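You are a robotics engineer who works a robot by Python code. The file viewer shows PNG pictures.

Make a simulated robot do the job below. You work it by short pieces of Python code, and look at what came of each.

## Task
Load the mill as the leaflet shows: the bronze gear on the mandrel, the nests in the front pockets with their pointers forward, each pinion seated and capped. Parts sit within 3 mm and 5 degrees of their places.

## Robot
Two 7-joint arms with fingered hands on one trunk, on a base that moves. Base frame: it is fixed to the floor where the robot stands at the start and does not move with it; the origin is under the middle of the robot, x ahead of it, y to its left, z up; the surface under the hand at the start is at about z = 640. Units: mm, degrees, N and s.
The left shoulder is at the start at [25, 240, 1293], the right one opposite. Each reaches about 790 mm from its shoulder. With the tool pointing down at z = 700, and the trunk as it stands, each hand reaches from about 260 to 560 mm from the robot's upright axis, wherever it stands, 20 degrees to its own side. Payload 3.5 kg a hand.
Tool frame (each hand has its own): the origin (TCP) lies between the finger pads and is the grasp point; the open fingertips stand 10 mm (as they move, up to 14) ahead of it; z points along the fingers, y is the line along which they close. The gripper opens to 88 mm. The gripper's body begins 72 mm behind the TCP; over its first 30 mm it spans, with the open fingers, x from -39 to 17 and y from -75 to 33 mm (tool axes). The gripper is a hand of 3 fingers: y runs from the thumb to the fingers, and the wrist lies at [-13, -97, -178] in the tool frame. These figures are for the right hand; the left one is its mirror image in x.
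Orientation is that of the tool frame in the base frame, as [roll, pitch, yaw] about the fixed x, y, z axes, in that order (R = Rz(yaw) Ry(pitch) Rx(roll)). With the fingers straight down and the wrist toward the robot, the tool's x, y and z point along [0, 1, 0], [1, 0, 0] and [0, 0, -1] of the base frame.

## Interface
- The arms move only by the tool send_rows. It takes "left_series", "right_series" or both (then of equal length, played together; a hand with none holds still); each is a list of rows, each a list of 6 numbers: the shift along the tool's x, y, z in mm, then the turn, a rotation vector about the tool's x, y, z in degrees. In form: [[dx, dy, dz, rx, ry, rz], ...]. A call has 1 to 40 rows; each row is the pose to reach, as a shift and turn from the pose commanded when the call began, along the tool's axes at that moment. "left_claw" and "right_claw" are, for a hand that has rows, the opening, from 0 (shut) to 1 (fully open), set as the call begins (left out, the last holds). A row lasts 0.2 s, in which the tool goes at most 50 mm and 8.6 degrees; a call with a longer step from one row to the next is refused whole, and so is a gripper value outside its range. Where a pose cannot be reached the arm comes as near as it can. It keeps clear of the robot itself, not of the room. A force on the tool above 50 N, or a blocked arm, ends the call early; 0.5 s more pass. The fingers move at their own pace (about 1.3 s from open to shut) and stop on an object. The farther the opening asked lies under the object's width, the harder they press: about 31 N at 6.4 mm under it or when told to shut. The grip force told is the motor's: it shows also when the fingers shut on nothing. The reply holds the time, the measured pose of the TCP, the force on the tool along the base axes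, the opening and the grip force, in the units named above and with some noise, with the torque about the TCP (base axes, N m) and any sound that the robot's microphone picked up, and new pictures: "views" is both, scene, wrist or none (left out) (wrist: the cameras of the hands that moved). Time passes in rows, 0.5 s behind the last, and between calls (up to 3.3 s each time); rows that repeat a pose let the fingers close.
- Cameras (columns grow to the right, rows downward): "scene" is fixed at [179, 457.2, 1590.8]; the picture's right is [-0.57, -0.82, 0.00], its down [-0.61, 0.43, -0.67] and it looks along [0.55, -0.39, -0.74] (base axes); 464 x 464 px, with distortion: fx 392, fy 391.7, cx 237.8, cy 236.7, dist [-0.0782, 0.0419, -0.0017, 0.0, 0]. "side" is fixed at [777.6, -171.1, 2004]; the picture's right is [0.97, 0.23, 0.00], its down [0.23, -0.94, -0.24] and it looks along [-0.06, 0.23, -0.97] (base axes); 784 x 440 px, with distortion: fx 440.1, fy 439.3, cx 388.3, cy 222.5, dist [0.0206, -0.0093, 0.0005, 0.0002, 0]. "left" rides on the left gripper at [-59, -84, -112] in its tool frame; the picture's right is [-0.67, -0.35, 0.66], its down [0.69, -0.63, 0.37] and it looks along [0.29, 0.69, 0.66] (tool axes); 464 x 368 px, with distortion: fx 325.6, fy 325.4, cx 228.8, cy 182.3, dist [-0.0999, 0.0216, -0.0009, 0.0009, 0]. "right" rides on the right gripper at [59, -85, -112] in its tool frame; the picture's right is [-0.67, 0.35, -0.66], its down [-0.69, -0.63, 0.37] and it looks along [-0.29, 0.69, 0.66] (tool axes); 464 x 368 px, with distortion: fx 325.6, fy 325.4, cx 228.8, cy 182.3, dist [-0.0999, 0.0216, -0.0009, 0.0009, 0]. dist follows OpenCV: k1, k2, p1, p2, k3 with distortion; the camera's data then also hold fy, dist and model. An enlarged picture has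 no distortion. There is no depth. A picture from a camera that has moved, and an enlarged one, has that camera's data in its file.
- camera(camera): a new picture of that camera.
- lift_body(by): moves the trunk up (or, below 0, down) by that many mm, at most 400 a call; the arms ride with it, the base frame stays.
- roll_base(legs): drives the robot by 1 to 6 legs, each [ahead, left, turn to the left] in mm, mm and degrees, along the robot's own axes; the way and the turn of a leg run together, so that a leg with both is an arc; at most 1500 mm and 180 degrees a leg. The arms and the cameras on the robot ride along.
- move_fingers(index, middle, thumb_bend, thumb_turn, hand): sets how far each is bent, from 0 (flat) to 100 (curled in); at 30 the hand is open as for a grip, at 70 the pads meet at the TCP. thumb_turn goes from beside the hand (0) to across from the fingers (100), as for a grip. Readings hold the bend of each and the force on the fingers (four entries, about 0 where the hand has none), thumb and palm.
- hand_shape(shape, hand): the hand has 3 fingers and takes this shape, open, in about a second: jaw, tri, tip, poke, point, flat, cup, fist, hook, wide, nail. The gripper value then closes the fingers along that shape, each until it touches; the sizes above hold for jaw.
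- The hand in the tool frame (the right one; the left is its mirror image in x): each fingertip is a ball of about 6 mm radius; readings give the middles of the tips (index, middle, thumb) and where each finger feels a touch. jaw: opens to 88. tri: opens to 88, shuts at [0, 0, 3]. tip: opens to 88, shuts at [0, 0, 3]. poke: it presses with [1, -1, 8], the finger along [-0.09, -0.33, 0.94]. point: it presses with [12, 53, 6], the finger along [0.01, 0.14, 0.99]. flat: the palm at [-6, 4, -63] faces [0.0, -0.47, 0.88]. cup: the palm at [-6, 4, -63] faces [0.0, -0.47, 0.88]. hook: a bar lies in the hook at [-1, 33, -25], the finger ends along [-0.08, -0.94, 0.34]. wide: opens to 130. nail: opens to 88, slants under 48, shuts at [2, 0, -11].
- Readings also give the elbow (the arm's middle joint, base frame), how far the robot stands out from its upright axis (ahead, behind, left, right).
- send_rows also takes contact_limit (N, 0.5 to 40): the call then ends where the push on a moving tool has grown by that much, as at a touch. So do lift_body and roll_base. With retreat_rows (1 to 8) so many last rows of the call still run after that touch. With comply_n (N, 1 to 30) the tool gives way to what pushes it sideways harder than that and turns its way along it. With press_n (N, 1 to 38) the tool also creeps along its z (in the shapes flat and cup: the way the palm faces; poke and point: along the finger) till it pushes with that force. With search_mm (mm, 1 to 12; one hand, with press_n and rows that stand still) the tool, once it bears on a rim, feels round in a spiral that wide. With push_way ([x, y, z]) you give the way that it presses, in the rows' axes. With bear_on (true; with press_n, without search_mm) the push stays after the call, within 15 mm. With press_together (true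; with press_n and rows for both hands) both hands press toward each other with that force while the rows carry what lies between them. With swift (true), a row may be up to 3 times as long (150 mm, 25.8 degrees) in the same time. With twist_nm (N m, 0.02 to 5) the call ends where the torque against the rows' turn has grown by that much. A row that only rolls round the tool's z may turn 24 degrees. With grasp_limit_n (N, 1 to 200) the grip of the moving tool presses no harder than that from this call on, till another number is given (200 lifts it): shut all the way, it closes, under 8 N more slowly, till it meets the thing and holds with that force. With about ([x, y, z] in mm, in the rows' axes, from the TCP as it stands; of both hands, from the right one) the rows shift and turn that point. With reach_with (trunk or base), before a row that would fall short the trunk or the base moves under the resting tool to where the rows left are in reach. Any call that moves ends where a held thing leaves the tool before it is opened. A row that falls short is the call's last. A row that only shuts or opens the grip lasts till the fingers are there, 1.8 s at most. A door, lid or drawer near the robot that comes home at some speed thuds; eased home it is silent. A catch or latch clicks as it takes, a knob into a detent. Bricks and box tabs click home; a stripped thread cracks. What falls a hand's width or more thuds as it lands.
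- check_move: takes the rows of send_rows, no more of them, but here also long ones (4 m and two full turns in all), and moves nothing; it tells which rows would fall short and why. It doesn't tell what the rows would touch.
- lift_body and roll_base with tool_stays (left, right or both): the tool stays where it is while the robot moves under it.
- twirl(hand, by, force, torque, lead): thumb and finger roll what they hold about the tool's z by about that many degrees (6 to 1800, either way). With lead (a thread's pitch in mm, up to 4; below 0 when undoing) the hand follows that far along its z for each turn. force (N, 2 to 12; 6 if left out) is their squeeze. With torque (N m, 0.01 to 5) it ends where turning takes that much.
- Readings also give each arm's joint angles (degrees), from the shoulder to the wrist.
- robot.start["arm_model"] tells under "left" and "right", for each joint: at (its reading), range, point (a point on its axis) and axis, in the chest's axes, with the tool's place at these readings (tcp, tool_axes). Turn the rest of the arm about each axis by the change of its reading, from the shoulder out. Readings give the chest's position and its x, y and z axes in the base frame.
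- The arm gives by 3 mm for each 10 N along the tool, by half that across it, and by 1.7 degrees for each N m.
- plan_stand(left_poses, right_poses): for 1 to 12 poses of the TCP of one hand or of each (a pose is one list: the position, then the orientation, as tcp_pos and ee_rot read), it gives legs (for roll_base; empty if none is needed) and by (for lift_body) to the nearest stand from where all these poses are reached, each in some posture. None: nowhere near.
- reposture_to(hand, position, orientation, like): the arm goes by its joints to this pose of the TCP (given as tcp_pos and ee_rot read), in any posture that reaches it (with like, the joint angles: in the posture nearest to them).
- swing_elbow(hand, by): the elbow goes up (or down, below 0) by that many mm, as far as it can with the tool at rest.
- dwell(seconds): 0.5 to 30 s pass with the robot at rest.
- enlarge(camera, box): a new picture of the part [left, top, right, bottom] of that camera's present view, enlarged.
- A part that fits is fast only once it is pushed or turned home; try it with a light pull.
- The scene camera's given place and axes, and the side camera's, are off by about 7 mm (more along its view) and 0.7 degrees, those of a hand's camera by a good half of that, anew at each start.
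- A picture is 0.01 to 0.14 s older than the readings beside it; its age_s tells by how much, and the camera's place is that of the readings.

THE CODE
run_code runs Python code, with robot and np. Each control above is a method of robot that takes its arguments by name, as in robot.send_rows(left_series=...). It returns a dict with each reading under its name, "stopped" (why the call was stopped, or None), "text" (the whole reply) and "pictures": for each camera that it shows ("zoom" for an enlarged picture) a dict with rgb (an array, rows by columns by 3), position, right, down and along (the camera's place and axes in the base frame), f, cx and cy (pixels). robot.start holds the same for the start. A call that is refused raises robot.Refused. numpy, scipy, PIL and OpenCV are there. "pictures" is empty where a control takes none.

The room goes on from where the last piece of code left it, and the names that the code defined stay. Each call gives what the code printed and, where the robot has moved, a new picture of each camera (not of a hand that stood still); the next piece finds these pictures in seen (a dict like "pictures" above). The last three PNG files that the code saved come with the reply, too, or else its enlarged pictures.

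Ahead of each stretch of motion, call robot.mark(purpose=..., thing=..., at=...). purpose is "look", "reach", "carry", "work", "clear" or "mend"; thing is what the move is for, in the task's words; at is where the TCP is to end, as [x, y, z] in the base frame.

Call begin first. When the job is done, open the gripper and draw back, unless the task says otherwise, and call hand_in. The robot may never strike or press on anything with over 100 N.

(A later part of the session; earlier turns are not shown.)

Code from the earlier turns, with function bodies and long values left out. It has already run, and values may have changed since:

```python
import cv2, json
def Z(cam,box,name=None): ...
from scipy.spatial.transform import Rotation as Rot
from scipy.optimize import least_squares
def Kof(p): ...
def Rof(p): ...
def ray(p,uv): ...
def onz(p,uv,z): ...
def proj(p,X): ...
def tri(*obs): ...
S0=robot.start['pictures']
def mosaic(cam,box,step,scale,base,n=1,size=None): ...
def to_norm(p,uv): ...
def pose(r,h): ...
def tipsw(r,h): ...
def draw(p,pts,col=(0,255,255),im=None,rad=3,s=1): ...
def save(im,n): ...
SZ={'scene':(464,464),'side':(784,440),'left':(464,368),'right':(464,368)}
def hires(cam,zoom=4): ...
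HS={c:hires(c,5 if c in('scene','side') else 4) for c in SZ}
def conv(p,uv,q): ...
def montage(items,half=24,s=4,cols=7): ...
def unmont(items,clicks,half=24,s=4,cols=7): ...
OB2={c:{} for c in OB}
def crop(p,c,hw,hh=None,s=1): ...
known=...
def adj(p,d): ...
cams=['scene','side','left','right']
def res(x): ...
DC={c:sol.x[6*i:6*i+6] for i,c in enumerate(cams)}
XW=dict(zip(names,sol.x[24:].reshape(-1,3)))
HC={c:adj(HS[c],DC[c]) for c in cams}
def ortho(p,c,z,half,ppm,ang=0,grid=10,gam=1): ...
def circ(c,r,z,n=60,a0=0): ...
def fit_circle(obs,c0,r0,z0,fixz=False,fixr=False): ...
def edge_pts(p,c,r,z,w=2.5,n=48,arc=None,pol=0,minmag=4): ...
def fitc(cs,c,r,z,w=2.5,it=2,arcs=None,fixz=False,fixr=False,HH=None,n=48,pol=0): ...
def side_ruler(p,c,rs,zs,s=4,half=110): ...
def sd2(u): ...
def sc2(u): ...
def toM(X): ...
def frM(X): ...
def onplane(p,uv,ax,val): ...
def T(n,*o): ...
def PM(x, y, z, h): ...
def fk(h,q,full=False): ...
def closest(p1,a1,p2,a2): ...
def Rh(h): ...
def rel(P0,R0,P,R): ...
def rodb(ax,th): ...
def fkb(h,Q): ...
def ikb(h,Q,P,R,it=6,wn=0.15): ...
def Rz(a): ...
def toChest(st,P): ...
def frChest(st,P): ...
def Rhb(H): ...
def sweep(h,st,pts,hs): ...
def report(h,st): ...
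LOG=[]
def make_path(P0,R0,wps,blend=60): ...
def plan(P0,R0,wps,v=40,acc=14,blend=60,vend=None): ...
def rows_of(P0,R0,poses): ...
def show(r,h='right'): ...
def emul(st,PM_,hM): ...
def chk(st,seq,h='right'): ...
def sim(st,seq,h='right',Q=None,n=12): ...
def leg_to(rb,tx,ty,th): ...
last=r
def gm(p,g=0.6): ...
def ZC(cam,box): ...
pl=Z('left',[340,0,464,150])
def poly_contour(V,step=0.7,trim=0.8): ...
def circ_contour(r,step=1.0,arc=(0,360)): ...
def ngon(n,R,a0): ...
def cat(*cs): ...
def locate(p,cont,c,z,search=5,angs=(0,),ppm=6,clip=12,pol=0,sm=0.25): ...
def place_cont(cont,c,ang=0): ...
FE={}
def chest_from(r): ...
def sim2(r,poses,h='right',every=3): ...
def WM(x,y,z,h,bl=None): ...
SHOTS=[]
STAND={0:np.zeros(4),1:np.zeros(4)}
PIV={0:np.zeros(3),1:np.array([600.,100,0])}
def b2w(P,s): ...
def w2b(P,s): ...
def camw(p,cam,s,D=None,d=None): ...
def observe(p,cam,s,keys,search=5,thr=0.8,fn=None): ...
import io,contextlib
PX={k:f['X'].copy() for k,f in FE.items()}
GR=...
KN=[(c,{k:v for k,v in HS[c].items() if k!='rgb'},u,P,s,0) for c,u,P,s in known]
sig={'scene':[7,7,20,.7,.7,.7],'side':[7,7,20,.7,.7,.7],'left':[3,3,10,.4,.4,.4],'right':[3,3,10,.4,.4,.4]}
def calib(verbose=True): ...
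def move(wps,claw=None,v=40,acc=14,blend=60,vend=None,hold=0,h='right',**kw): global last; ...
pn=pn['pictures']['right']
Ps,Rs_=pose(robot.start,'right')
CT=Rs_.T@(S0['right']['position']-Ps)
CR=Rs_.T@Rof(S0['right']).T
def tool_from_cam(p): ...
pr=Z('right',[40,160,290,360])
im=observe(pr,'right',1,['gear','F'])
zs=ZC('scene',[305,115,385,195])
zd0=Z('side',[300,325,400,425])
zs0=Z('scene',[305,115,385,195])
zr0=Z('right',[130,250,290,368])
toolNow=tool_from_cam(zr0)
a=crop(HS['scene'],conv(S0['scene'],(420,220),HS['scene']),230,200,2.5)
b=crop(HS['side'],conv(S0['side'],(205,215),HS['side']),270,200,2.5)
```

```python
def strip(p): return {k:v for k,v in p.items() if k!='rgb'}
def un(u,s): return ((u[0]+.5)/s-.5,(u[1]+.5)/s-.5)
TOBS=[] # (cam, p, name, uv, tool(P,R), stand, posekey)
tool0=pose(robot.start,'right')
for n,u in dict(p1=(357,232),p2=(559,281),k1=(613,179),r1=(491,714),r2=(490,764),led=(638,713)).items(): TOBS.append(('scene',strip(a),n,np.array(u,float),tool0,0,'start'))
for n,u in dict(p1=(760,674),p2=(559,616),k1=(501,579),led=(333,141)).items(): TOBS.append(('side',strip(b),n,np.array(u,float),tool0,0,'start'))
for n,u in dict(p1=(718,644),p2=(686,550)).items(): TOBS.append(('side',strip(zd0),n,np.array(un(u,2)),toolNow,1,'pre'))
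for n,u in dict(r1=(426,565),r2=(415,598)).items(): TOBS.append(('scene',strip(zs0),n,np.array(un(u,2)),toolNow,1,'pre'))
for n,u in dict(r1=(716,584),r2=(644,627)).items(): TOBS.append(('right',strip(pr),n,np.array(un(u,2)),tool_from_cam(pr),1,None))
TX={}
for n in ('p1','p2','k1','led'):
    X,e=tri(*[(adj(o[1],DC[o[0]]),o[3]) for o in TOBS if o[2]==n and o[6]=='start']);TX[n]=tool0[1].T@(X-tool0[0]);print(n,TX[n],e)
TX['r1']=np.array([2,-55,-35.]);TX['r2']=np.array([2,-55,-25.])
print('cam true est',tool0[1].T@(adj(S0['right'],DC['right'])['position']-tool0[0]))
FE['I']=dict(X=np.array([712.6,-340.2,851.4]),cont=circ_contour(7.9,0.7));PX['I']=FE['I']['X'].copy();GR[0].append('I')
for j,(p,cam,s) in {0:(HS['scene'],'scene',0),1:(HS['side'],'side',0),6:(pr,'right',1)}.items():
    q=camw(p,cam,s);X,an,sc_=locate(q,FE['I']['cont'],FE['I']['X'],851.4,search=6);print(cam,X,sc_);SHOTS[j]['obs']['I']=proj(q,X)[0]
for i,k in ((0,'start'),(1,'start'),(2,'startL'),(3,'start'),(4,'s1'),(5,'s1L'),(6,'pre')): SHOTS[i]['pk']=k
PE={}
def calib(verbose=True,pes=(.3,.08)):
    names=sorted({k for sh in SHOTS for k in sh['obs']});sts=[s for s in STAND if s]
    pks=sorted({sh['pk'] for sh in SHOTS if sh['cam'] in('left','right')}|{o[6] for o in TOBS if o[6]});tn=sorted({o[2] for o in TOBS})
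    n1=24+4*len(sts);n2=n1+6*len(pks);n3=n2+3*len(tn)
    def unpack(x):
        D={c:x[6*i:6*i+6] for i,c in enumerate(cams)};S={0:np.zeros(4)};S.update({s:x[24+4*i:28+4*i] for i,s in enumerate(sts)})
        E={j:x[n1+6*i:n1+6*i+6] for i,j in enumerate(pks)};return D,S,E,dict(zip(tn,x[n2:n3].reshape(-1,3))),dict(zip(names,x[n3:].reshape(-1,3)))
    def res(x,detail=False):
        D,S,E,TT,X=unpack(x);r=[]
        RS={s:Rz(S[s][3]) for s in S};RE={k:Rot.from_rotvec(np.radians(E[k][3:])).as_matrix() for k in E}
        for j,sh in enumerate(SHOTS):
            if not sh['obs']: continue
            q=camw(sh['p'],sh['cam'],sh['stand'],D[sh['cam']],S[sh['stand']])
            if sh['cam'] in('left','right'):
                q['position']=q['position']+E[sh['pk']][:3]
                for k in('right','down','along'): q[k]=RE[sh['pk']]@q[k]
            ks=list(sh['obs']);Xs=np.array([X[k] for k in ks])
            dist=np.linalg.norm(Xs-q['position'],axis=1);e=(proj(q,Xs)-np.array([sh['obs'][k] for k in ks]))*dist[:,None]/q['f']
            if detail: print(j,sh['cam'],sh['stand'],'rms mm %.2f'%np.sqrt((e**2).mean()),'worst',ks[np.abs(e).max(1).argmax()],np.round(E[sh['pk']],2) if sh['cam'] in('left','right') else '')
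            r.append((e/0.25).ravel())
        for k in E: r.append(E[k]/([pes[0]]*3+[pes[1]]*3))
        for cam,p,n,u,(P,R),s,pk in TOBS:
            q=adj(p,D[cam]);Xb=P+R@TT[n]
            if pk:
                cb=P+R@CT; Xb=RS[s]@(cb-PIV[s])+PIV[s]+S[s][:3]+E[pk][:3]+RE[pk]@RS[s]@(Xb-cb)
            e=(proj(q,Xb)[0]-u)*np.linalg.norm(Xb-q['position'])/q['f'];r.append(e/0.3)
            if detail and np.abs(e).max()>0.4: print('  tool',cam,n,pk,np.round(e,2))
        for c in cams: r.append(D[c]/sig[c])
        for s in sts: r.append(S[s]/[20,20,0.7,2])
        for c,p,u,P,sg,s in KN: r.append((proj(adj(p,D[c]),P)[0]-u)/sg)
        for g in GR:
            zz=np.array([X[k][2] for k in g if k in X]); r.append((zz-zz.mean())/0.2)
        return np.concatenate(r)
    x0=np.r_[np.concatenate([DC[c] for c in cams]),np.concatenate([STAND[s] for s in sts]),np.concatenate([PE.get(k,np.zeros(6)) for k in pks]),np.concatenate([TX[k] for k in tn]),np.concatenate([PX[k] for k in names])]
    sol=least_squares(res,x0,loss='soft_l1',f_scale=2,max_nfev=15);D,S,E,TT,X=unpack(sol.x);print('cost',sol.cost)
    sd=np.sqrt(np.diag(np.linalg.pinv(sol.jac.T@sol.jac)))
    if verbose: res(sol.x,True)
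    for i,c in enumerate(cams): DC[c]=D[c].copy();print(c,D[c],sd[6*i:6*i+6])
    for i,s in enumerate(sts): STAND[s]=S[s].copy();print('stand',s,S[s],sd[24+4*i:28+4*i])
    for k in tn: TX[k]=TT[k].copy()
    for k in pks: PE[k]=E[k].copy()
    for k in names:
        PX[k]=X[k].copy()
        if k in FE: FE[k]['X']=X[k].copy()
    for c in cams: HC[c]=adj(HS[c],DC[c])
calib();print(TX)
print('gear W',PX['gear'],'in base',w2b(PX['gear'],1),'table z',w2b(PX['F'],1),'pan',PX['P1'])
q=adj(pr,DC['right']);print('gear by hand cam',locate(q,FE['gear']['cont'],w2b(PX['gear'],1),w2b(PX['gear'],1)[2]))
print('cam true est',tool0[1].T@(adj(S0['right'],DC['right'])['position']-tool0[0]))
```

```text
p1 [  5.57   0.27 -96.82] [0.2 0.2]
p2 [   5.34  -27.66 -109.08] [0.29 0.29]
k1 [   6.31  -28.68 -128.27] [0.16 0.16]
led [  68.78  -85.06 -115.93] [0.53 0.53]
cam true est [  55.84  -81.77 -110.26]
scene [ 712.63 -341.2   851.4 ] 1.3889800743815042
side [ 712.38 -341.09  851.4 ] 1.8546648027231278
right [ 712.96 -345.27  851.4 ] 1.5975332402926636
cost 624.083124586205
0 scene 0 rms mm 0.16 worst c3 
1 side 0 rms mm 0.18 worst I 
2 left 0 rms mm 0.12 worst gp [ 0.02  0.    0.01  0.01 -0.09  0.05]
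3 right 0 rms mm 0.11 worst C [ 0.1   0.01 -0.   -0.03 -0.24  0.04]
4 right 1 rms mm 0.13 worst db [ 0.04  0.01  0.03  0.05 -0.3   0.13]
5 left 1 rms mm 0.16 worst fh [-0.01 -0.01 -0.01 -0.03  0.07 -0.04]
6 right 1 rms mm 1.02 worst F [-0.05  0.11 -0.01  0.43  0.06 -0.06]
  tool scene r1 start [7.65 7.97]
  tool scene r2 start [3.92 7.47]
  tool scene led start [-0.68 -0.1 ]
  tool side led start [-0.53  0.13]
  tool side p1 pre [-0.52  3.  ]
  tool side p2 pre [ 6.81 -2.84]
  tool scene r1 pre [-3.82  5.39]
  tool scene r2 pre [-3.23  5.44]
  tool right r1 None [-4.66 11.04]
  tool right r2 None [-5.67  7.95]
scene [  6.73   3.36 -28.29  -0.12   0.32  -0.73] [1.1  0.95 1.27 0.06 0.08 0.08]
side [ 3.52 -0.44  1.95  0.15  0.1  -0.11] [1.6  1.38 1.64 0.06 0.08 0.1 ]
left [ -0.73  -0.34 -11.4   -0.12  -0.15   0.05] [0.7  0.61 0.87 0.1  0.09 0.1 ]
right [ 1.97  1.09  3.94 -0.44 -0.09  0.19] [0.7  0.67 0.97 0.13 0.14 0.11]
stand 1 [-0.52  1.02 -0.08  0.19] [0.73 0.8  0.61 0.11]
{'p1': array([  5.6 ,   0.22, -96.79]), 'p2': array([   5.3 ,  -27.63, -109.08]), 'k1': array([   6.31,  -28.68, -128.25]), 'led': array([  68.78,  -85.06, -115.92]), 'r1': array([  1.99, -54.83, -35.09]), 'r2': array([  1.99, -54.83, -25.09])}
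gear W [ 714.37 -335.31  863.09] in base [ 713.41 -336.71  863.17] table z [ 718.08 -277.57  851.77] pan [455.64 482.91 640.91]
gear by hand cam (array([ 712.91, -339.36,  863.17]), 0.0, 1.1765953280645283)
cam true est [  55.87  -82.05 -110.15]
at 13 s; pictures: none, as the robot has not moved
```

```python
TOBS=[o for o in TOBS if not(o[2]=='p2' and o[6]=='pre') and o[2]!='led']
_ls=least_squares
import scipy.optimize as so
def least_squares(f,x0,**kw):
    if len(x0)>30:
        x=np.array(x0,float)
        for it in range(6):
            r=f(x)
            if it<4:
                J=np.stack([(f(x+1e-4*np.eye(len(x))[i])-r)/1e-4 for i in range(len(x))],1)
            w=1/np.sqrt(np.sqrt(1+(r/2)**2)) if it>0 else np.ones(len(r))
            x=x-np.linalg.lstsq(J*w[:,None],r*w,rcond=None)[0]
        r=f(x);return so.OptimizeResult(x=x,fun=r,jac=J*w[:,None],cost=0.5*(r@r))
    return _ls(f,x0,**kw)
calib();print(TX)
print('gear W',PX['gear'],'in base',w2b(PX['gear'],1),'table z',w2b(PX['F'],1),'pan',PX['P1'])
q=adj(pr,DC['right']);print('gear by hand cam',locate(q,FE['gear']['cont'],w2b(PX['gear'],1),w2b(PX['gear'],1)[2]))
print('cam true est',tool0[1].T@(adj(S0['right'],DC['right'])['position']-tool0[0]))
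```

```text
cost 46.123002630274954
0 scene 0 rms mm 0.15 worst c3 
1 side 0 rms mm 0.15 worst c3 
2 left 0 rms mm 0.12 worst gp [ 0.16  0.03  0.11  0.03 -0.07  0.07]
3 right 0 rms mm 0.11 worst b1 [-0.07 -0.02  0.1  -0.03  0.03 -0.04]
4 right 1 rms mm 0.08 worst fh [ 0.13 -0.01  0.04 -0.   -0.06  0.01]
5 left 1 rms mm 0.16 worst fh [-0.11 -0.05 -0.03 -0.03  0.04 -0.06]
6 right 1 rms mm 0.10 worst gear [-0.01  0.06 -0.13  0.04 -0.04 -0.  ]
scene [  5.78   3.7  -30.14  -0.09   0.37  -0.72] [1.02 0.85 1.04 0.05 0.07 0.07]
side [ 4.49  0.78 -1.02  0.18  0.08 -0.1 ] [1.46 1.19 1.23 0.05 0.07 0.09]
left [ -0.89  -0.15 -12.06  -0.08  -0.13   0.07] [0.66 0.59 0.81 0.09 0.09 0.09]
right [ 2.45  1.56  2.87 -0.24  0.09  0.17] [0.54 0.54 0.82 0.09 0.08 0.1 ]
stand 1 [ 0.21  2.28 -0.74  0.27] [0.62 0.65 0.53 0.1 ]
{'p1': array([  4.76,   0.21, -96.67]), 'p2': array([   4.62,  -27.85, -108.97]), 'k1': array([   5.58,  -28.88, -128.21]), 'led': array([  68.78,  -85.06, -115.92]), 'r1': array([  1.54, -45.13, -37.08]), 'r2': array([  0.98, -47.99, -28.9 ])}
gear W [ 714.8  -336.78  862.79] in base [ 712.55 -339.58  863.53] table z [ 717.48 -280.37  851.82] pan [455.6  483.64 640.28]
gear by hand cam (array([ 712.23, -340.08,  863.53]), 0.0, 1.0830672886666817)
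cam true est [  55.53  -82.92 -111.  ]
at 13 s; pictures: none, as the robot has not moved
```

```python
def sync():
    global cur
    p=robot.camera(camera='right')['pictures']['right'];cur=tool_from_cam(p);return cur
def hd(R): return np.degrees(np.arctan2(R[1,1],R[0,1]))
def move(wps,claw=None,v=40,acc=14,blend=60,vend=None,hold=0,**kw):
    global last,cur
    P0,R0=cur;ps=plan(P0,R0,wps,v,acc,blend,vend);ps+=[ps[-1]]*hold
    args={'right_series':rows_of(P0,R0,ps)}
    if claw is not None: args['right_claw']=claw
    last=robot.send_rows(**args,**kw);LOG.append(last);show(last);print('   rows',len(ps),'miss',np.round(pose(last,'right')[0]-ps[-1][0],1))
    cur=ps[-1] if not last['stopped'] else pose(last,'right');return last
def grip(claw,n=1,**kw):
    global last
    last=robot.send_rows(right_series=[[0,0,0,0,0,0]]*n,right_claw=claw,**kw);LOG.append(last);show(last);return last
sync();print(cur[0],hd(cur[1]))
Rg=Rh(-76.5);Pg=np.array([712.3,-340.0,862.7])-Rg@np.array([-1,-0.2,0])
move([(Pg+[0,0,22],Rg,12),(Pg,Rg)],v=10,acc=8,contact_limit=6)
if not last['stopped']: grip(0.0)
```

```text
[ 714.05 -329.59  908.52] -76.66538774271784
t 15.4 stopped: None | tcp [714.3, -340.9, 860.7] [179.9, 0.0, 13.9] F [0.6, 0.1, 0.1] T [-0.01, 0.02, -0.01] w 87.9 g 0.1
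   q [17.9, 54.7, 28.3, 59.4, 36.9, -98.4, 91.3] elbow [404.5, -161.1, 1012.9] tips [[5.2, 49.1, 1.6], [-8.8, 50.6, 2.8], [-0.1, -49.9, 1.1]] ff [0.0, 0.0, 0.0, 0.0, 0.0, 0.0]
   ["right joints allow a turn about the tool's z of: [30.0, -90.0]", 'stops so far: 1']
   rows 6 miss [ 1.  -0.9 -2. ]
t 16.9 stopped: None | tcp [713.4, -340.6, 861.8] [-179.9, -0.1, 14.0] F [0.1, 1.0, -0.9] T [0.07, 0.03, 0.02] w 77.2 g 31.3
   q [17.8, 54.8, 28.6, 59.5, 37.2, -98.7, 91.2] elbow [404.3, -161.5, 1013.6] tips [[6.0, 43.2, 4.5], [-9.8, 42.7, 3.2], [0.0, -44.0, 3.4]] ff [20.3, 10.0, 0.0, 0.0, 31.1, 0.0]
   ["right joints allow a turn about the tool's z of: [40.0, -90.0]", 'stops so far: 1', 'right_mean force: [0.24, 0.33, 0.08]', 'right_touch: [[5.5, 40.3, 0.7], [-8.9, 40.2, 2.7], [0.2, -39.5, 0.0]]']
at 17 s; pictures: scene, right, side
```

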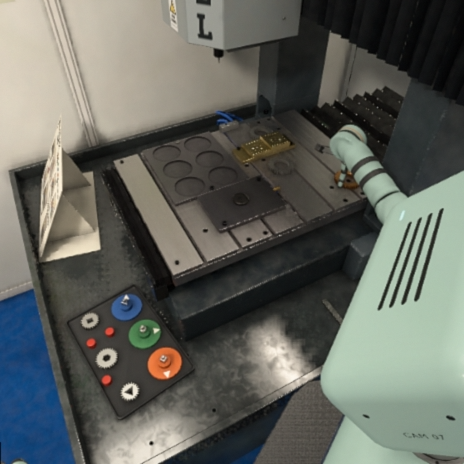

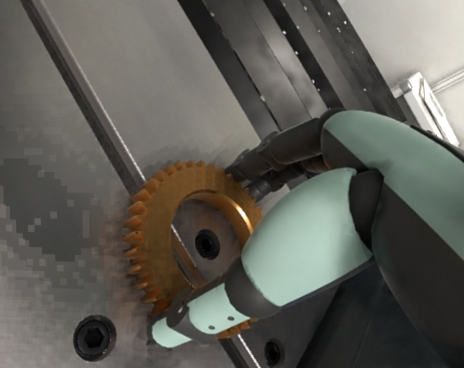

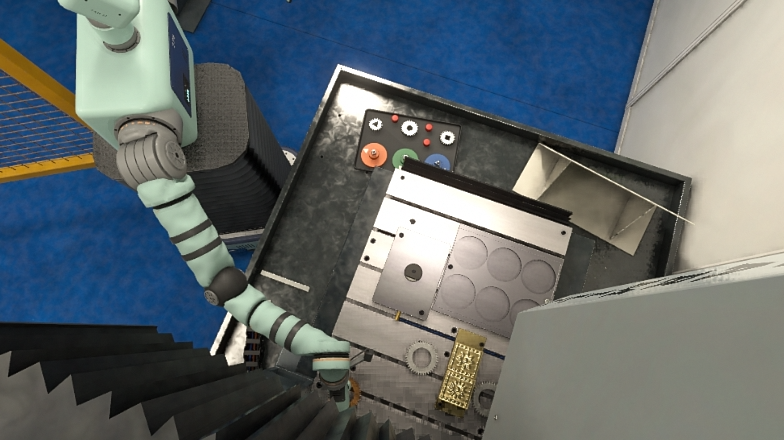

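```python
sync();print(cur[0],hd(cur[1]))
pz=Z('right',[100,150,290,350]);q=adj(pz,DC['right'])
X,_,s=locate(q,FE['gear']['cont'],[712.3,-340,863.4],863.4);gT=cur[1].T@(X-cur[0]);print('gear top centre',X,'in tool',gT,s)
x,s,n=fitc(['side'],PX['M'][:2]+[-0.3,-3.4],23.4,872,w=1,fixz=True,pol=1);print(x,PX['M']);MAND=np.array([x[0],x[1],PX['M'][2]])
mb=w2b(MAND,1);print(mb)
Rm=Rh(-45);Pm=mb+[0,0,11.5+9]-Rm@gT
robot.mark(purpose='carry',thing='bronze gear',at=[round(Pm[0]),round(Pm[1]),877])
move([(cur[0]+[0,0,48],cur[1],35),(Pm+[0,0,20],Rm,35),(Pm,Rm)],v=32,acc=10,vend=5)
```

```text
[ 714.2  -341.63  861.18] -76.19531846432622
gear top centre [ 713.15 -341.43  863.4 ] in tool [-0.96 -0.45 -2.22] 1.0014868594178312
[811.96 -12.55  23.69 872.  ] [812.28  -9.14 873.58]
[811.21 -15.8  874.32]
t 20.7 stopped: None | tcp [811.7, -13.2, 894.7] [-179.8, -0.2, 45.0] F [-0.4, -0.4, -2.8] T [-0.01, -0.02, -0.03] w 76.6 g 31.3
   q [38.7, 36.4, 6.1, 77.5, 38.0, -116.6, 96.0] elbow [471.8, -35.7, 983.6] tips [[5.6, 41.4, 3.5], [-8.6, 44.0, 3.0], [0.0, -44.0, 3.4]] ff [20.7, 10.5, 0.1, 0.0, 29.9, 0.0]
   ["right joints allow a turn about the tool's z of: [60.0, -120.0]", 'stops so far: 1', 'right_touch: [[4.5, 39.4, 1.9], [-7.9, 40.4, 2.4], [0.1, -41.4, 0.2]]']
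   rows 17 miss [-0.5  2.2  2.1]
at 21 s; pictures: scene, right, side, 201_zoom.png
```

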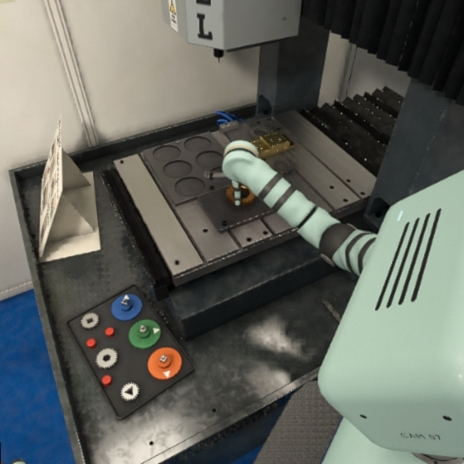

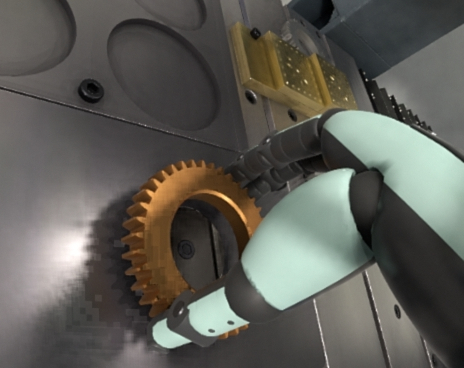

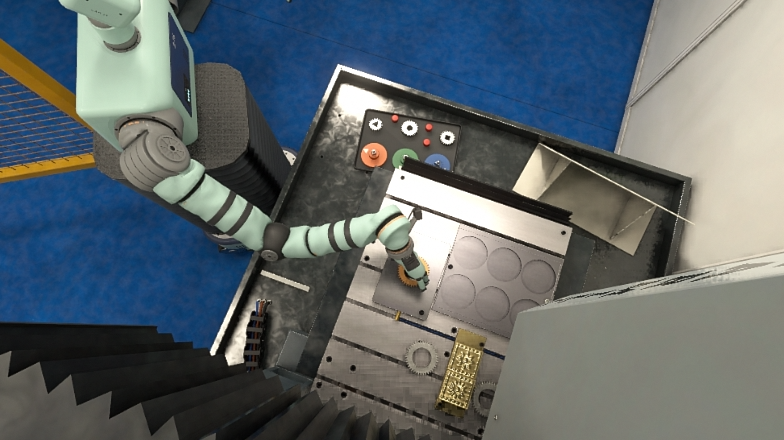

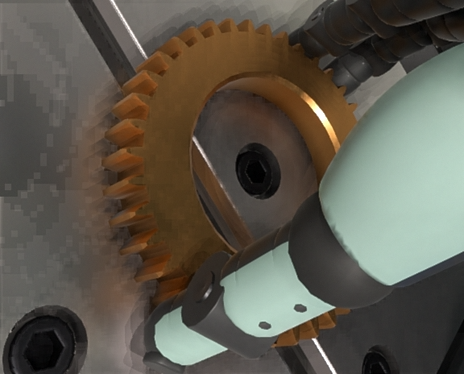

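```python
sync();print(cur[0],Rot.from_matrix(cur[1]).as_euler('xyz',degrees=True))
def ZW(cam,X,half=None,stand=None):
    """6x zoom about world point X (fixed cams)"""
    u=proj(adj(S0[cam],DC[cam]),X)[0];Wc,Hc=SZ[cam];k=half or 6
    hw,hh=Wc/k/2,Hc/k/2
    u=np.clip(u,[hw,hh],[Wc-hw,Hc-hh])
    p=Z(cam,[u[0]-hw,u[1]-hh,u[0]+hw,u[1]+hh]);q=adj(p,DC[cam]);q['raw']=strip(p);return q
gW=b2w(cur[0]+cur[1]@gT,1);print('pred gear W',gW,'mandrel',MAND)
zs=ZW('scene',gW);zd=ZW('side',gW)
pr=Z('right',[0,0,464,368]);im=observe(pr,'right',1,['pk4','pk5'],search=4);SHOTS[-1]['pk']='mand'
pz=Z('right',[100,150,290,350]);q=camw(pz,'right',1)
X,_,s=locate(q,FE['gear']['cont'],gW,gW[2]);print('hand cam gear',X,s)
i3=draw(q,np.vstack([circ(X,24.7,X[2]),[PX['M']],circ(PX['M'],4.8,PX['M'][2],20),[PX['b3']]]),im=cv2.resize(gm(q),None,fx=2,fy=2,interpolation=cv2.INTER_CUBIC),rad=1,s=2)
ims=[]
for z in (zs,zd):
    ims.append(ortho(z,gW,gW[2],48,7,gam=.7,grid=0))
    for r_ in (24.7,36,40): cv2.circle(ims[-1],(int(335.5*16),int(335.5*16)),int(r_*7*16),(0,255,255),1,cv2.LINE_AA,4)
    print(locate(z,circ_contour(24.7),gW,gW[2],search=4),locate(z,circ_contour(35.8),gW,gW[2],search=4))
save(np.hstack(ims),'a.png');save(i3,'b.png');save(cv2.resize(im,None,fx=2,fy=2),'c.png')
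```

```text
[811.3  -12.99 894.27] [-179.82   -0.21   44.97]
pred gear W [811.04 -10.12 895.75] mandrel [811.96 -12.55 873.58]
   right pk4 [-0.68  1.07] 0.79
   right pk5 [-1.14  1.86] 0.3
hand cam gear [809.15  -9.51 895.75] 0.8911495578260821
(array([808.75,  -8.01, 895.75]), 0.0, 1.0618925611534602) (array([814.72,  -7.9 , 895.75]), 0.0, 0.4694535404547973)
(array([814.79,  -7.05, 895.75]), 0.0, 0.8625819221886838) (array([809.93, -11.37, 895.75]), 0.0, 0.7278666942013244)
at 21 s; pictures: a.png, b.png, c.png
```

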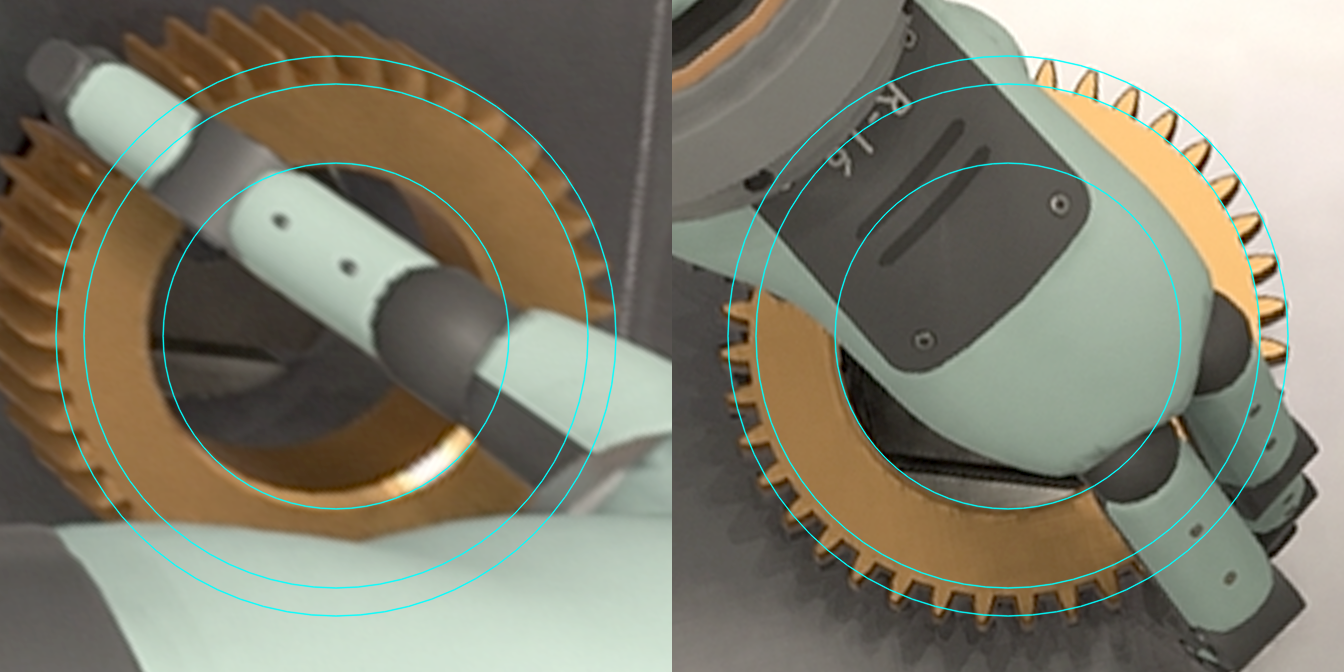

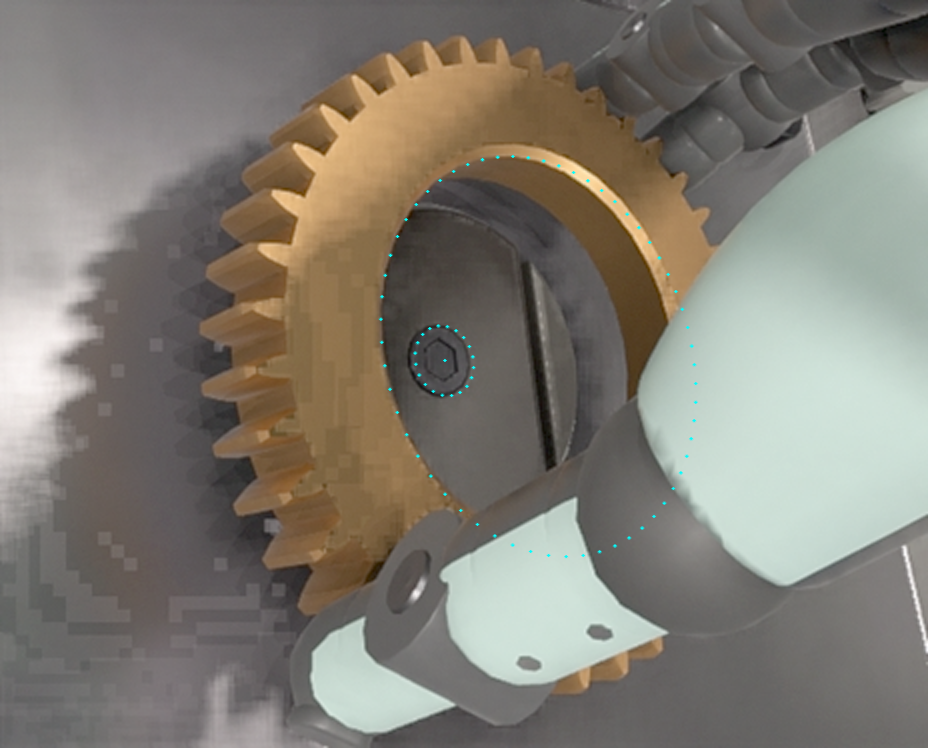

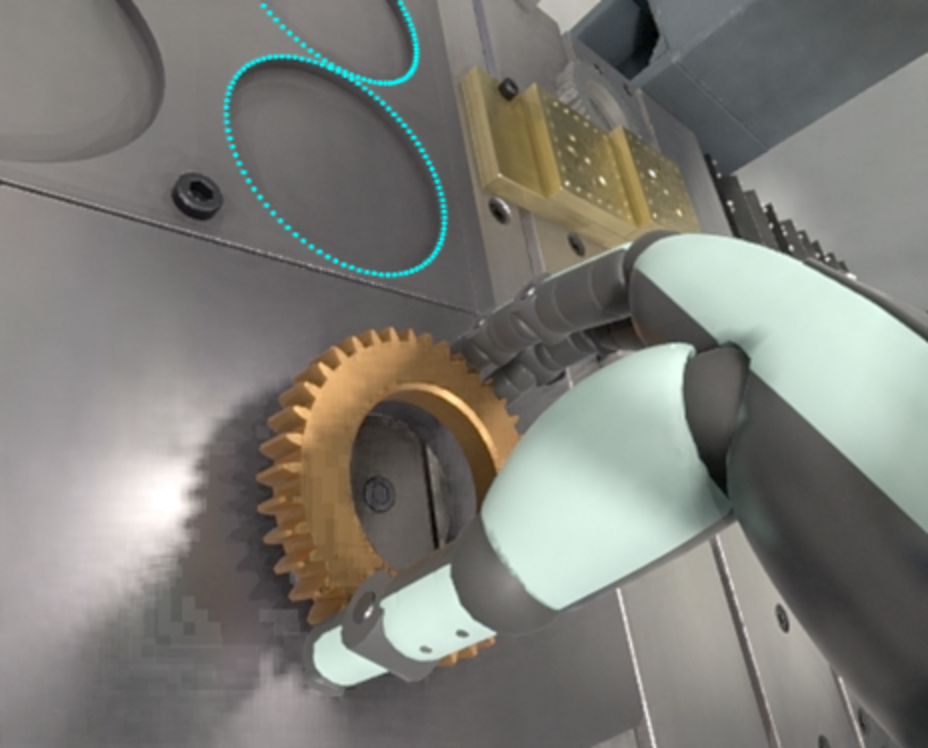

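```python
def gear_contour(n,rr,rt,wr,wt,ph=0,step=0.6):
    V=[]
    for i in range(n):
        R2=Rz(ph+i*360/n)[:2,:2]
        rm=rr+(rt-rr)*0.45
        V+=[R2@[rr,-wr],R2@[rm,-wr*0.9],R2@[rt,-wt],R2@[rt,wt],R2@[rm,wr*0.9],R2@[rr,wr]]
    return poly_contour(V,step,0.3)
def c3(cont,z=0): return np.c_[cont[0],np.full(len(cont[0]),z)],np.c_[-cont[1][:,1],cont[1][:,0],np.zeros(len(cont[0]))]
def gradim(p,X,sm):
    ppm=p['f']/np.linalg.norm(X-p['position'])
    im=cv2.GaussianBlur(np.sqrt(p['rgb'].astype(np.float32)+4)*16,(0,0),max(0.6,sm*ppm))
    return cv2.Sobel(im,cv2.CV_32F,1,0,ksize=3)/8*ppm,cv2.Sobel(im,cv2.CV_32F,0,1,ksize=3)/8*ppm
def posemat(x): return Rot.from_rotvec(np.radians([x[3],x[4],0])).as_matrix()@Rz(x[5])
def fit6(views,x0,free=(0,1,2,3,4,5),sms=(0.8,0.4,0.25),clip=12,steps=(1,1,1,2,2,2)):
    """views: list of (cam,(pts,tangents)); x=(x,y,z,tiltx,tilty,yaw)"""
    x=np.array(x0,float);free=list(free)
    for sm in sms:
        G=[gradim(p,x[:3],sm) for p,_ in views]
        def sc(y,each=False):
            xx=x.copy();xx[free]=y;R=posemat(xx);o=[]
            for (p,(P,Tn)),(gx,gy) in zip(views,G):
                W_=P@R.T+xx[:3];u=proj(p,W_);t=proj(p,W_+0.1*Tn@R.T)-u;t/=np.linalg.norm(t,axis=1)[:,None]+1e-9
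                U=u[None,:,0].astype(np.float32);V=u[None,:,1].astype(np.float32)
                g=cv2.remap(gx,U,V,cv2.INTER_LINEAR)[0]*t[:,1:2]-cv2.remap(gy,U,V,cv2.INTER_LINEAR)[0]*t[:,0:1]
                o.append(np.log1p(np.sqrt((g*g).mean(1))/clip).mean())
            return np.array(o) if each else -sum(o)
        y0=x[free];sim_=np.vstack([y0,y0+np.diag(np.array(steps)[free])*sm*1.5])
        s=so.minimize(sc,y0,method='Nelder-Mead',options=dict(initial_simplex=sim_,xatol=0.01,fatol=1e-5,maxfev=900));x[free]=s.x
    return x,sc(x[free],True)
def overlay(p,cont,x,s=2,g=0.7,st=1):
    return draw(p,(cont[0]@posemat(x).T+x[:3])[::st],im=cv2.resize(gm(p,g),None,fx=s,fy=s,interpolation=cv2.INTER_CUBIC),rad=0.8,s=s)
def around(p,X,mm,px=440):
    ppm=p['f']/np.linalg.norm(X-p['position']);hw=int(mm*ppm);return crop(p,proj(p,X)[0],hw,hw,px/2/hw)
def hstack(ims):
    H=max(i.shape[0] for i in ims);return np.hstack([np.pad(i,((0,H-i.shape[0]),(0,4),(0,0))) for i in ims])
for n in (40,42):
    print(n,locate(HC['side'],gear_contour(n,35.8,39.8,1.5,0.45),PX['gear'],PX['gear'][2],search=1,angs=np.arange(0,9,1.)))
gc=gear_contour(40,35.8,39.8,1.5,0.45);GC=c3(cat(gc,circ_contour(24.7,0.4)))
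Xs,ang,s=locate(zd,gc,gW,gW[2],search=3,angs=np.arange(0,9,1.));print(Xs,ang,s)
res_=[]
for t in (0,4,8):
    ax=cur[1][:,1]*t
    for sg in ((1,-1) if t else (1,)):
        x,s=fit6([(zs,GC),(zd,GC),(q,GC)],[Xs[0],Xs[1],gW[2]-1,sg*ax[0],sg*ax[1],ang]);res_.append((s.sum(),x));print(x,s)
xg=max(res_,key=lambda r:r[0])[1]
save(hstack([overlay(around(p,xg[:3],48,600),GC,xg,1) for p in (zs,zd)]),'a.png');save(overlay(q,GC,xg,2.5),'b.png')
```

```text
40 (array([ 713.9 , -335.74,  862.79]), 2.75, 0.7784766976159064)
42 (array([ 715.05, -335.6 ,  862.79]), 1.125, 0.7736426802362864)
[809.54  -9.33 895.75] 6.0 0.8967129276614165
[809.61  -9.27 894.82   3.49  -1.04   5.86] [0.69 0.72 0.68]
[809.65  -9.28 894.81   3.73  -1.18   5.76] [0.69 0.72 0.67]
[809.6   -9.28 894.8    3.48  -1.06   5.88] [0.69 0.72 0.68]
[809.63  -9.28 894.83   3.52  -1.03   5.84] [0.69 0.72 0.67]
[809.61  -9.28 894.81   3.53  -1.04   5.85] [0.69 0.72 0.68]
at 21 s; pictures: a.png, b.png
```

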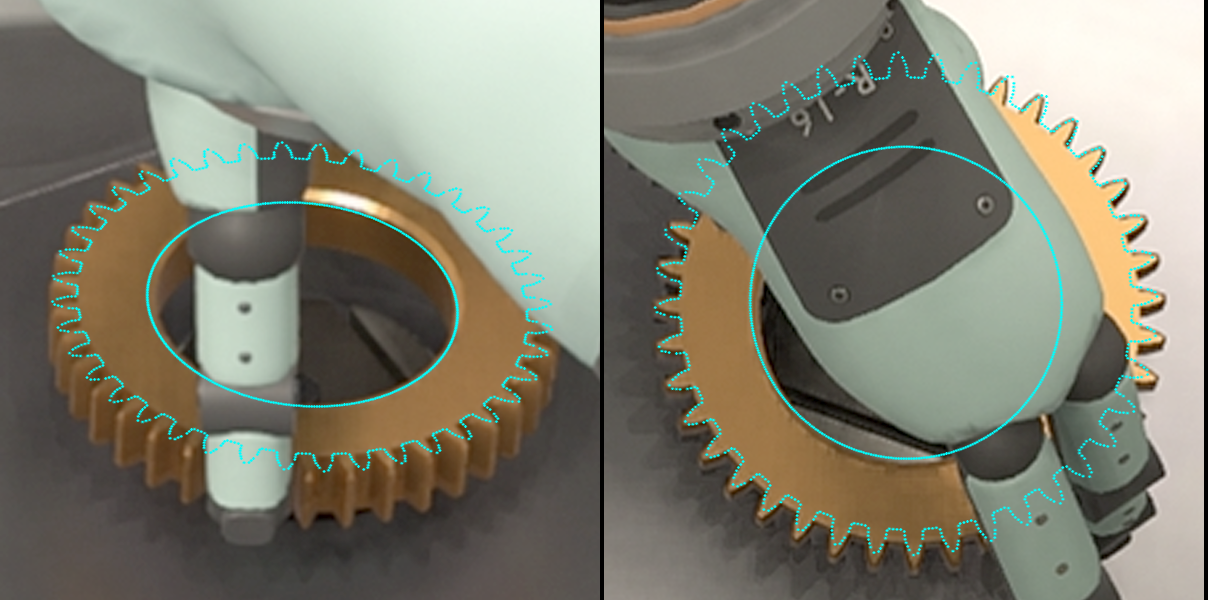

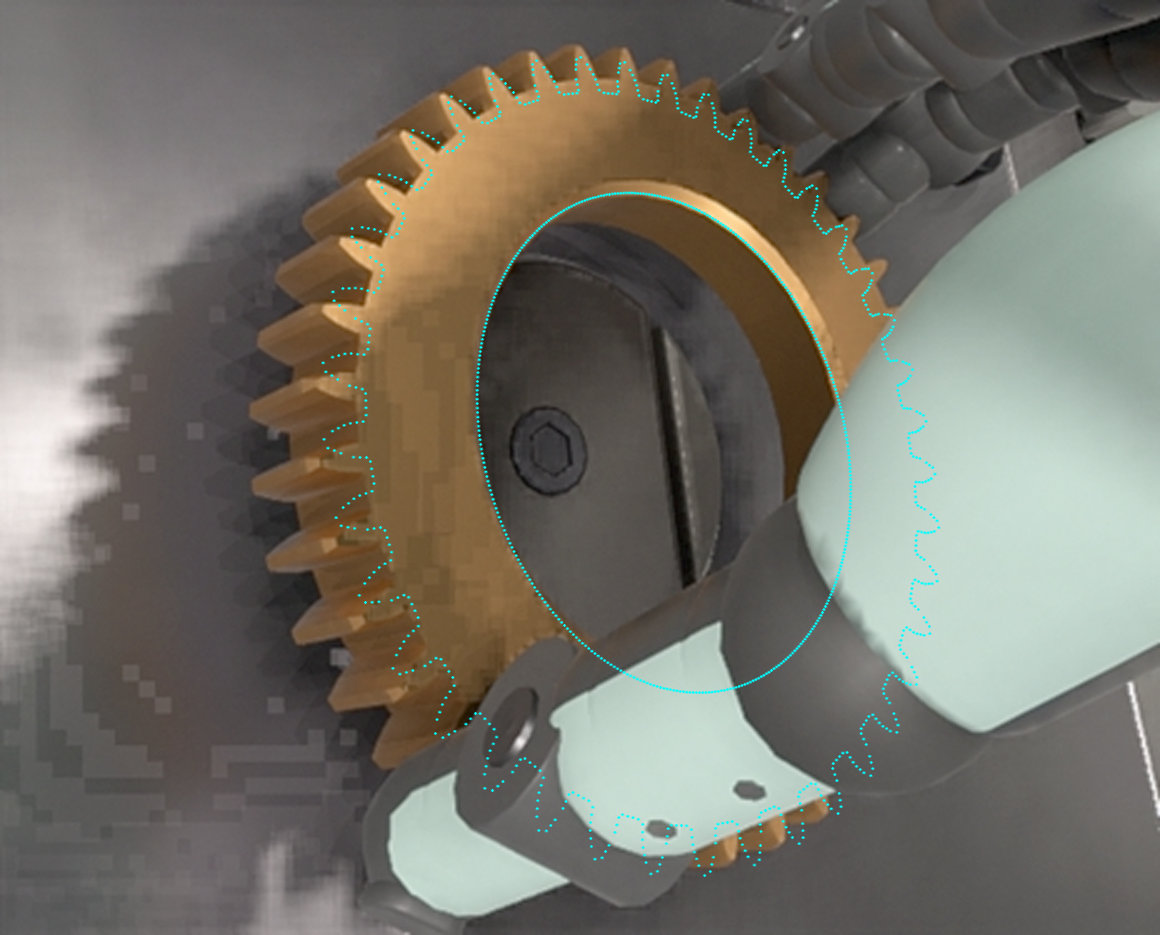

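```python
for n in (36,37,38,39,41):
    print(n,locate(HC['side'],gear_contour(n,36,40.3,1.5,0.45),PX['gear'],PX['gear'][2],search=1,angs=np.arange(0,10,1.)))
for rr,rt in ((35.5,40),(36,40.5),(36.5,41)):
    print(rr,rt,locate(HC['side'],gear_contour(38,rr,rt,1.5,0.45),PX['gear'],PX['gear'][2],search=1,angs=np.arange(0,10,1.)))
save(hstack([ortho(HC['side'],PX['gear'],PX['gear'][2],44,9,gam=.7,grid=10),ortho(camw(pz,'right',1),xg[:3],xg[2],44,9,gam=.7,grid=10)]),'a.png')
```

```text
36 (array([ 715.08, -335.71,  862.79]), 4.875, 0.7813567470692219)
37 (array([ 714.83, -335.6 ,  862.79]), 8.5, 0.8198279289708843)
38 (array([ 714.36, -335.6 ,  862.79]), -0.75, 0.8569444014262481)
39 (array([ 714.41, -336.14,  862.79]), 3.25, 1.0080670403619643)
41 (array([ 714.4 , -335.81,  862.79]), 8.125, 0.8022024602091891)
35.5 40 (array([ 713.94, -335.43,  862.79]), 9.375, 0.8482803468763974)
36 40.5 (array([ 714.37, -335.6 ,  862.79]), -0.75, 0.8526979785536863)
36.5 41 (array([ 714.8 , -336.03,  862.79]), 1.25, 0.8491048814367012)
at 21 s; pictures: a.png
```

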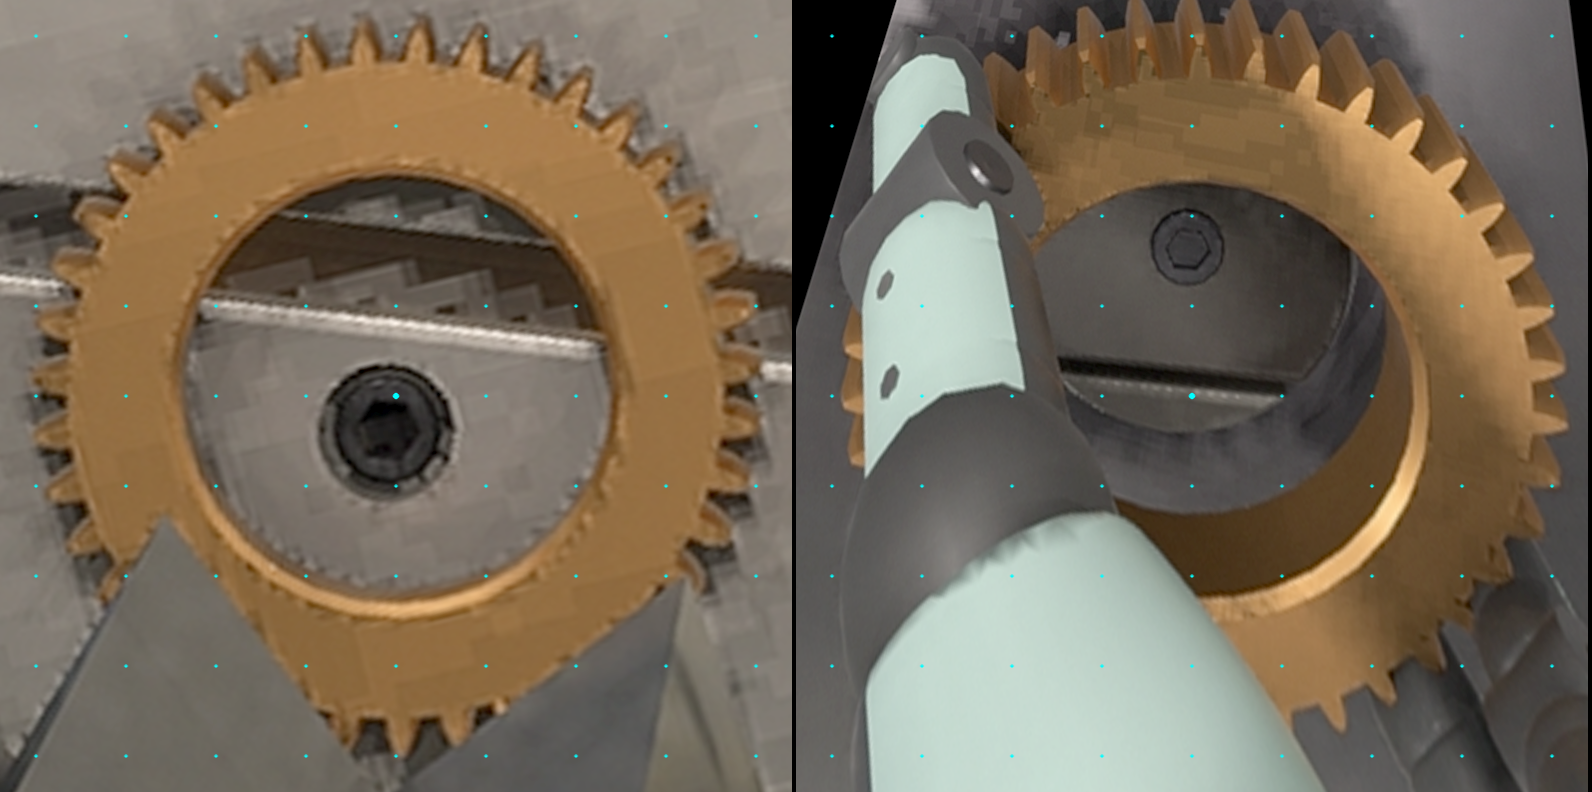

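```python
gc=gear_contour(39,36.2,40.4,1.6,0.45);GC=c3(cat(gc,circ_contour(25.3,0.4)))
for c in ('side','scene'): print(c,locate(HC[c],cat(gc,circ_contour(25.3,0.4)),PX['gear'],PX['gear'][2],search=1.5,angs=np.arange(0,9.3,1.)))
Xs,ang,s=locate(zd,gc,gW,gW[2],search=3,angs=np.arange(0,9.3,1.));print(Xs,ang,s)
res_=[]
for t in (0,4,8):
    ax=cur[1][:,1]*t
    x,s=fit6([(zs,GC),(zd,GC),(q,GC)],[Xs[0],Xs[1],gW[2]-1,ax[0],ax[1],ang]);res_.append((s.sum(),x));print(x,s)
xg=max(res_,key=lambda r:r[0])[1]
print('hand cam only',fit6([(q,GC)],xg,sms=(0.4,0.2)));print('fixed only',fit6([(zs,GC),(zd,GC)],xg,sms=(0.4,0.25)))
save(hstack([overlay(around(p,xg[:3],48,600),GC,xg,1) for p in (zs,zd)]),'a.png');save(overlay(q,GC,xg,2.5),'b.png')
```

```text
side (array([ 714.59, -336.17,  862.79]), 3.375, 1.1003834669980153)
scene (array([ 714.9 , -336.35,  862.79]), 3.25, 0.9763816997321828)
[810.44 -10.62 895.75] 7.5 1.2159029391452634
[810.52 -10.37 894.61   1.29  -1.69   7.26] [0.71 0.87 0.84]
[810.6  -10.22 893.59   4.14  -0.5    7.41] [0.68 0.86 0.69]
[810.6  -10.21 893.6    4.04  -0.55   7.41] [0.68 0.86 0.69]
hand cam only (array([810.74, -10.68, 893.96,   1.34,  -1.95,   7.34]), array([0.88]))
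fixed only (array([810.47, -10.45, 894.97,   0.98,  -2.19,   7.2 ]), array([0.74, 0.88]))
at 21 s; pictures: a.png, b.png
```

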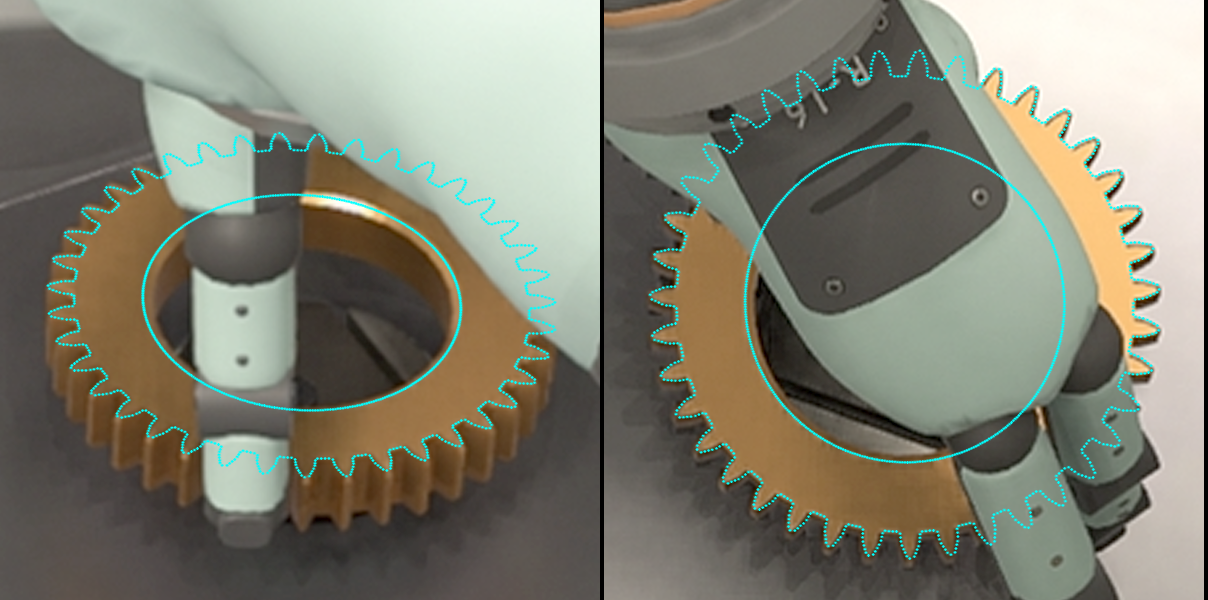

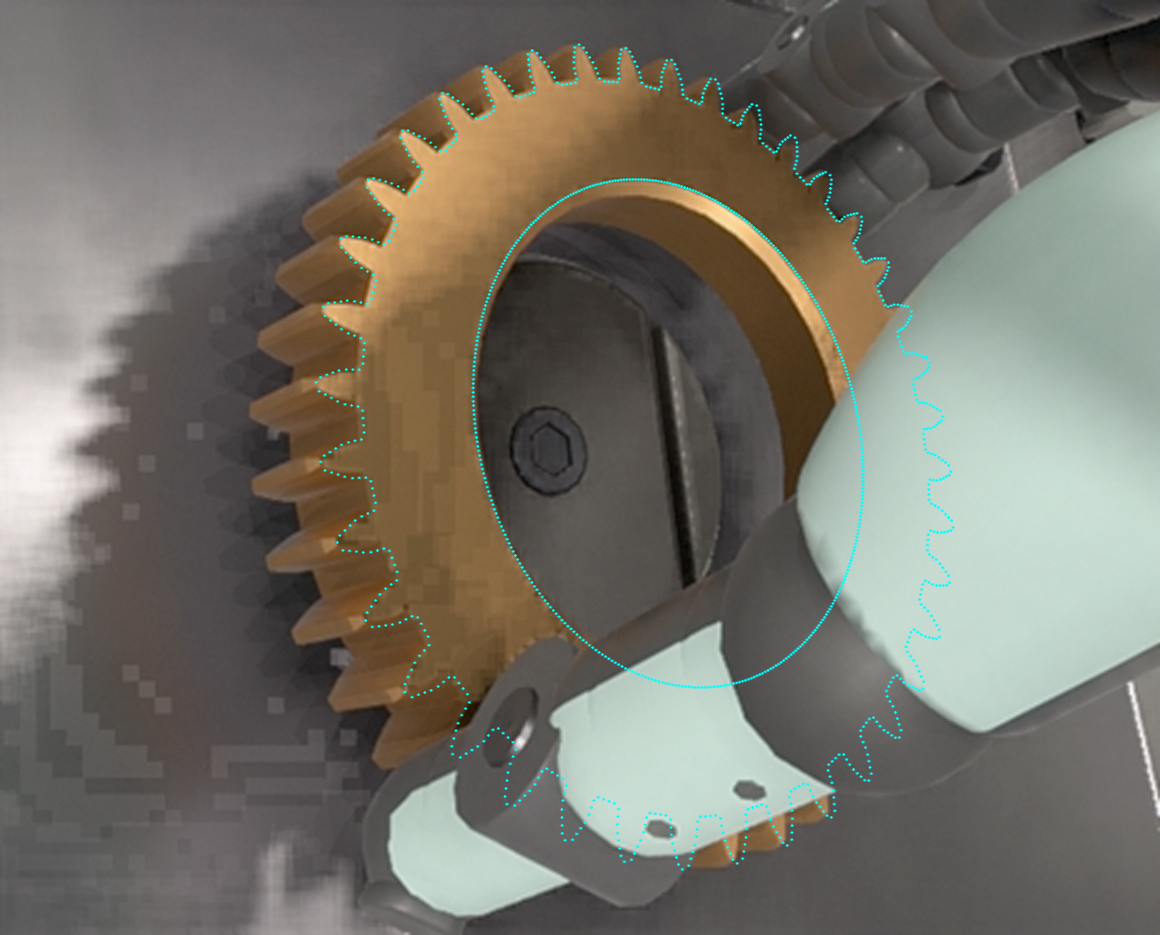

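```python
def corrected(xfit,target,dyaw=0,stand=1,level=True):
    """tool pose (base) that puts the held part's reference point at target (W), levelled, turned by dyaw"""
    Rc=Rz(dyaw)@(Rot.from_rotvec(np.radians([-xfit[3],-xfit[4],0])).as_matrix() if level else np.eye(3))
    Rs=Rz(STAND[stand][3]);Rc=Rs.T@Rc@Rs
    pb=w2b(xfit[:3],stand);tb=w2b(target,stand)
    return tb+Rc@(cur[0]-pb),Rc@cur[1]
xg=np.array([810.52,-10.42,894.8,1.2,-1.9,7.2])
Pt,Rt=corrected(xg,[812.0,-12.4,878.3])
print(Pt,cur[0])
move([(Pt+[0,0,10],Rt,2),(Pt-[0,0,1.5],Rt)],v=2.6,acc=3,contact_limit=7,hold=2)
```

```text
[812.73 -15.01 877.71] [811.3  -12.99 894.27]
t 23.3 stopped: None | tcp [814.0, -15.0, 877.5] [-179.4, 2.0, 45.1] F [1.1, 0.1, -0.1] T [0.06, 0.04, -0.01] w 76.6 g 31.2
   q [39.2, 37.0, 3.6, 73.7, 37.6, -114.5, 95.7] elbow [472.4, -37.0, 984.5] tips [[3.6, 42.1, 3.3], [-8.6, 42.4, 4.5], [1.9, -44.1, 2.7]] ff [20.6, 9.7, 0.0, 0.1, 28.9, 0.0]
   ["right joints allow a turn about the tool's z of: [50.0, -120.0]", 'stops so far: 1', 'right_mean force: [2.0, 0.9, -1.23]', 'right_touch: [[5.0, 39.4, 1.8], [-9.2, 38.6, 3.7], [1.4, -40.4, 1.4]]']
   rows 12 miss [1.3 0.  1.3]
at 23 s; pictures: scene, right, side
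```

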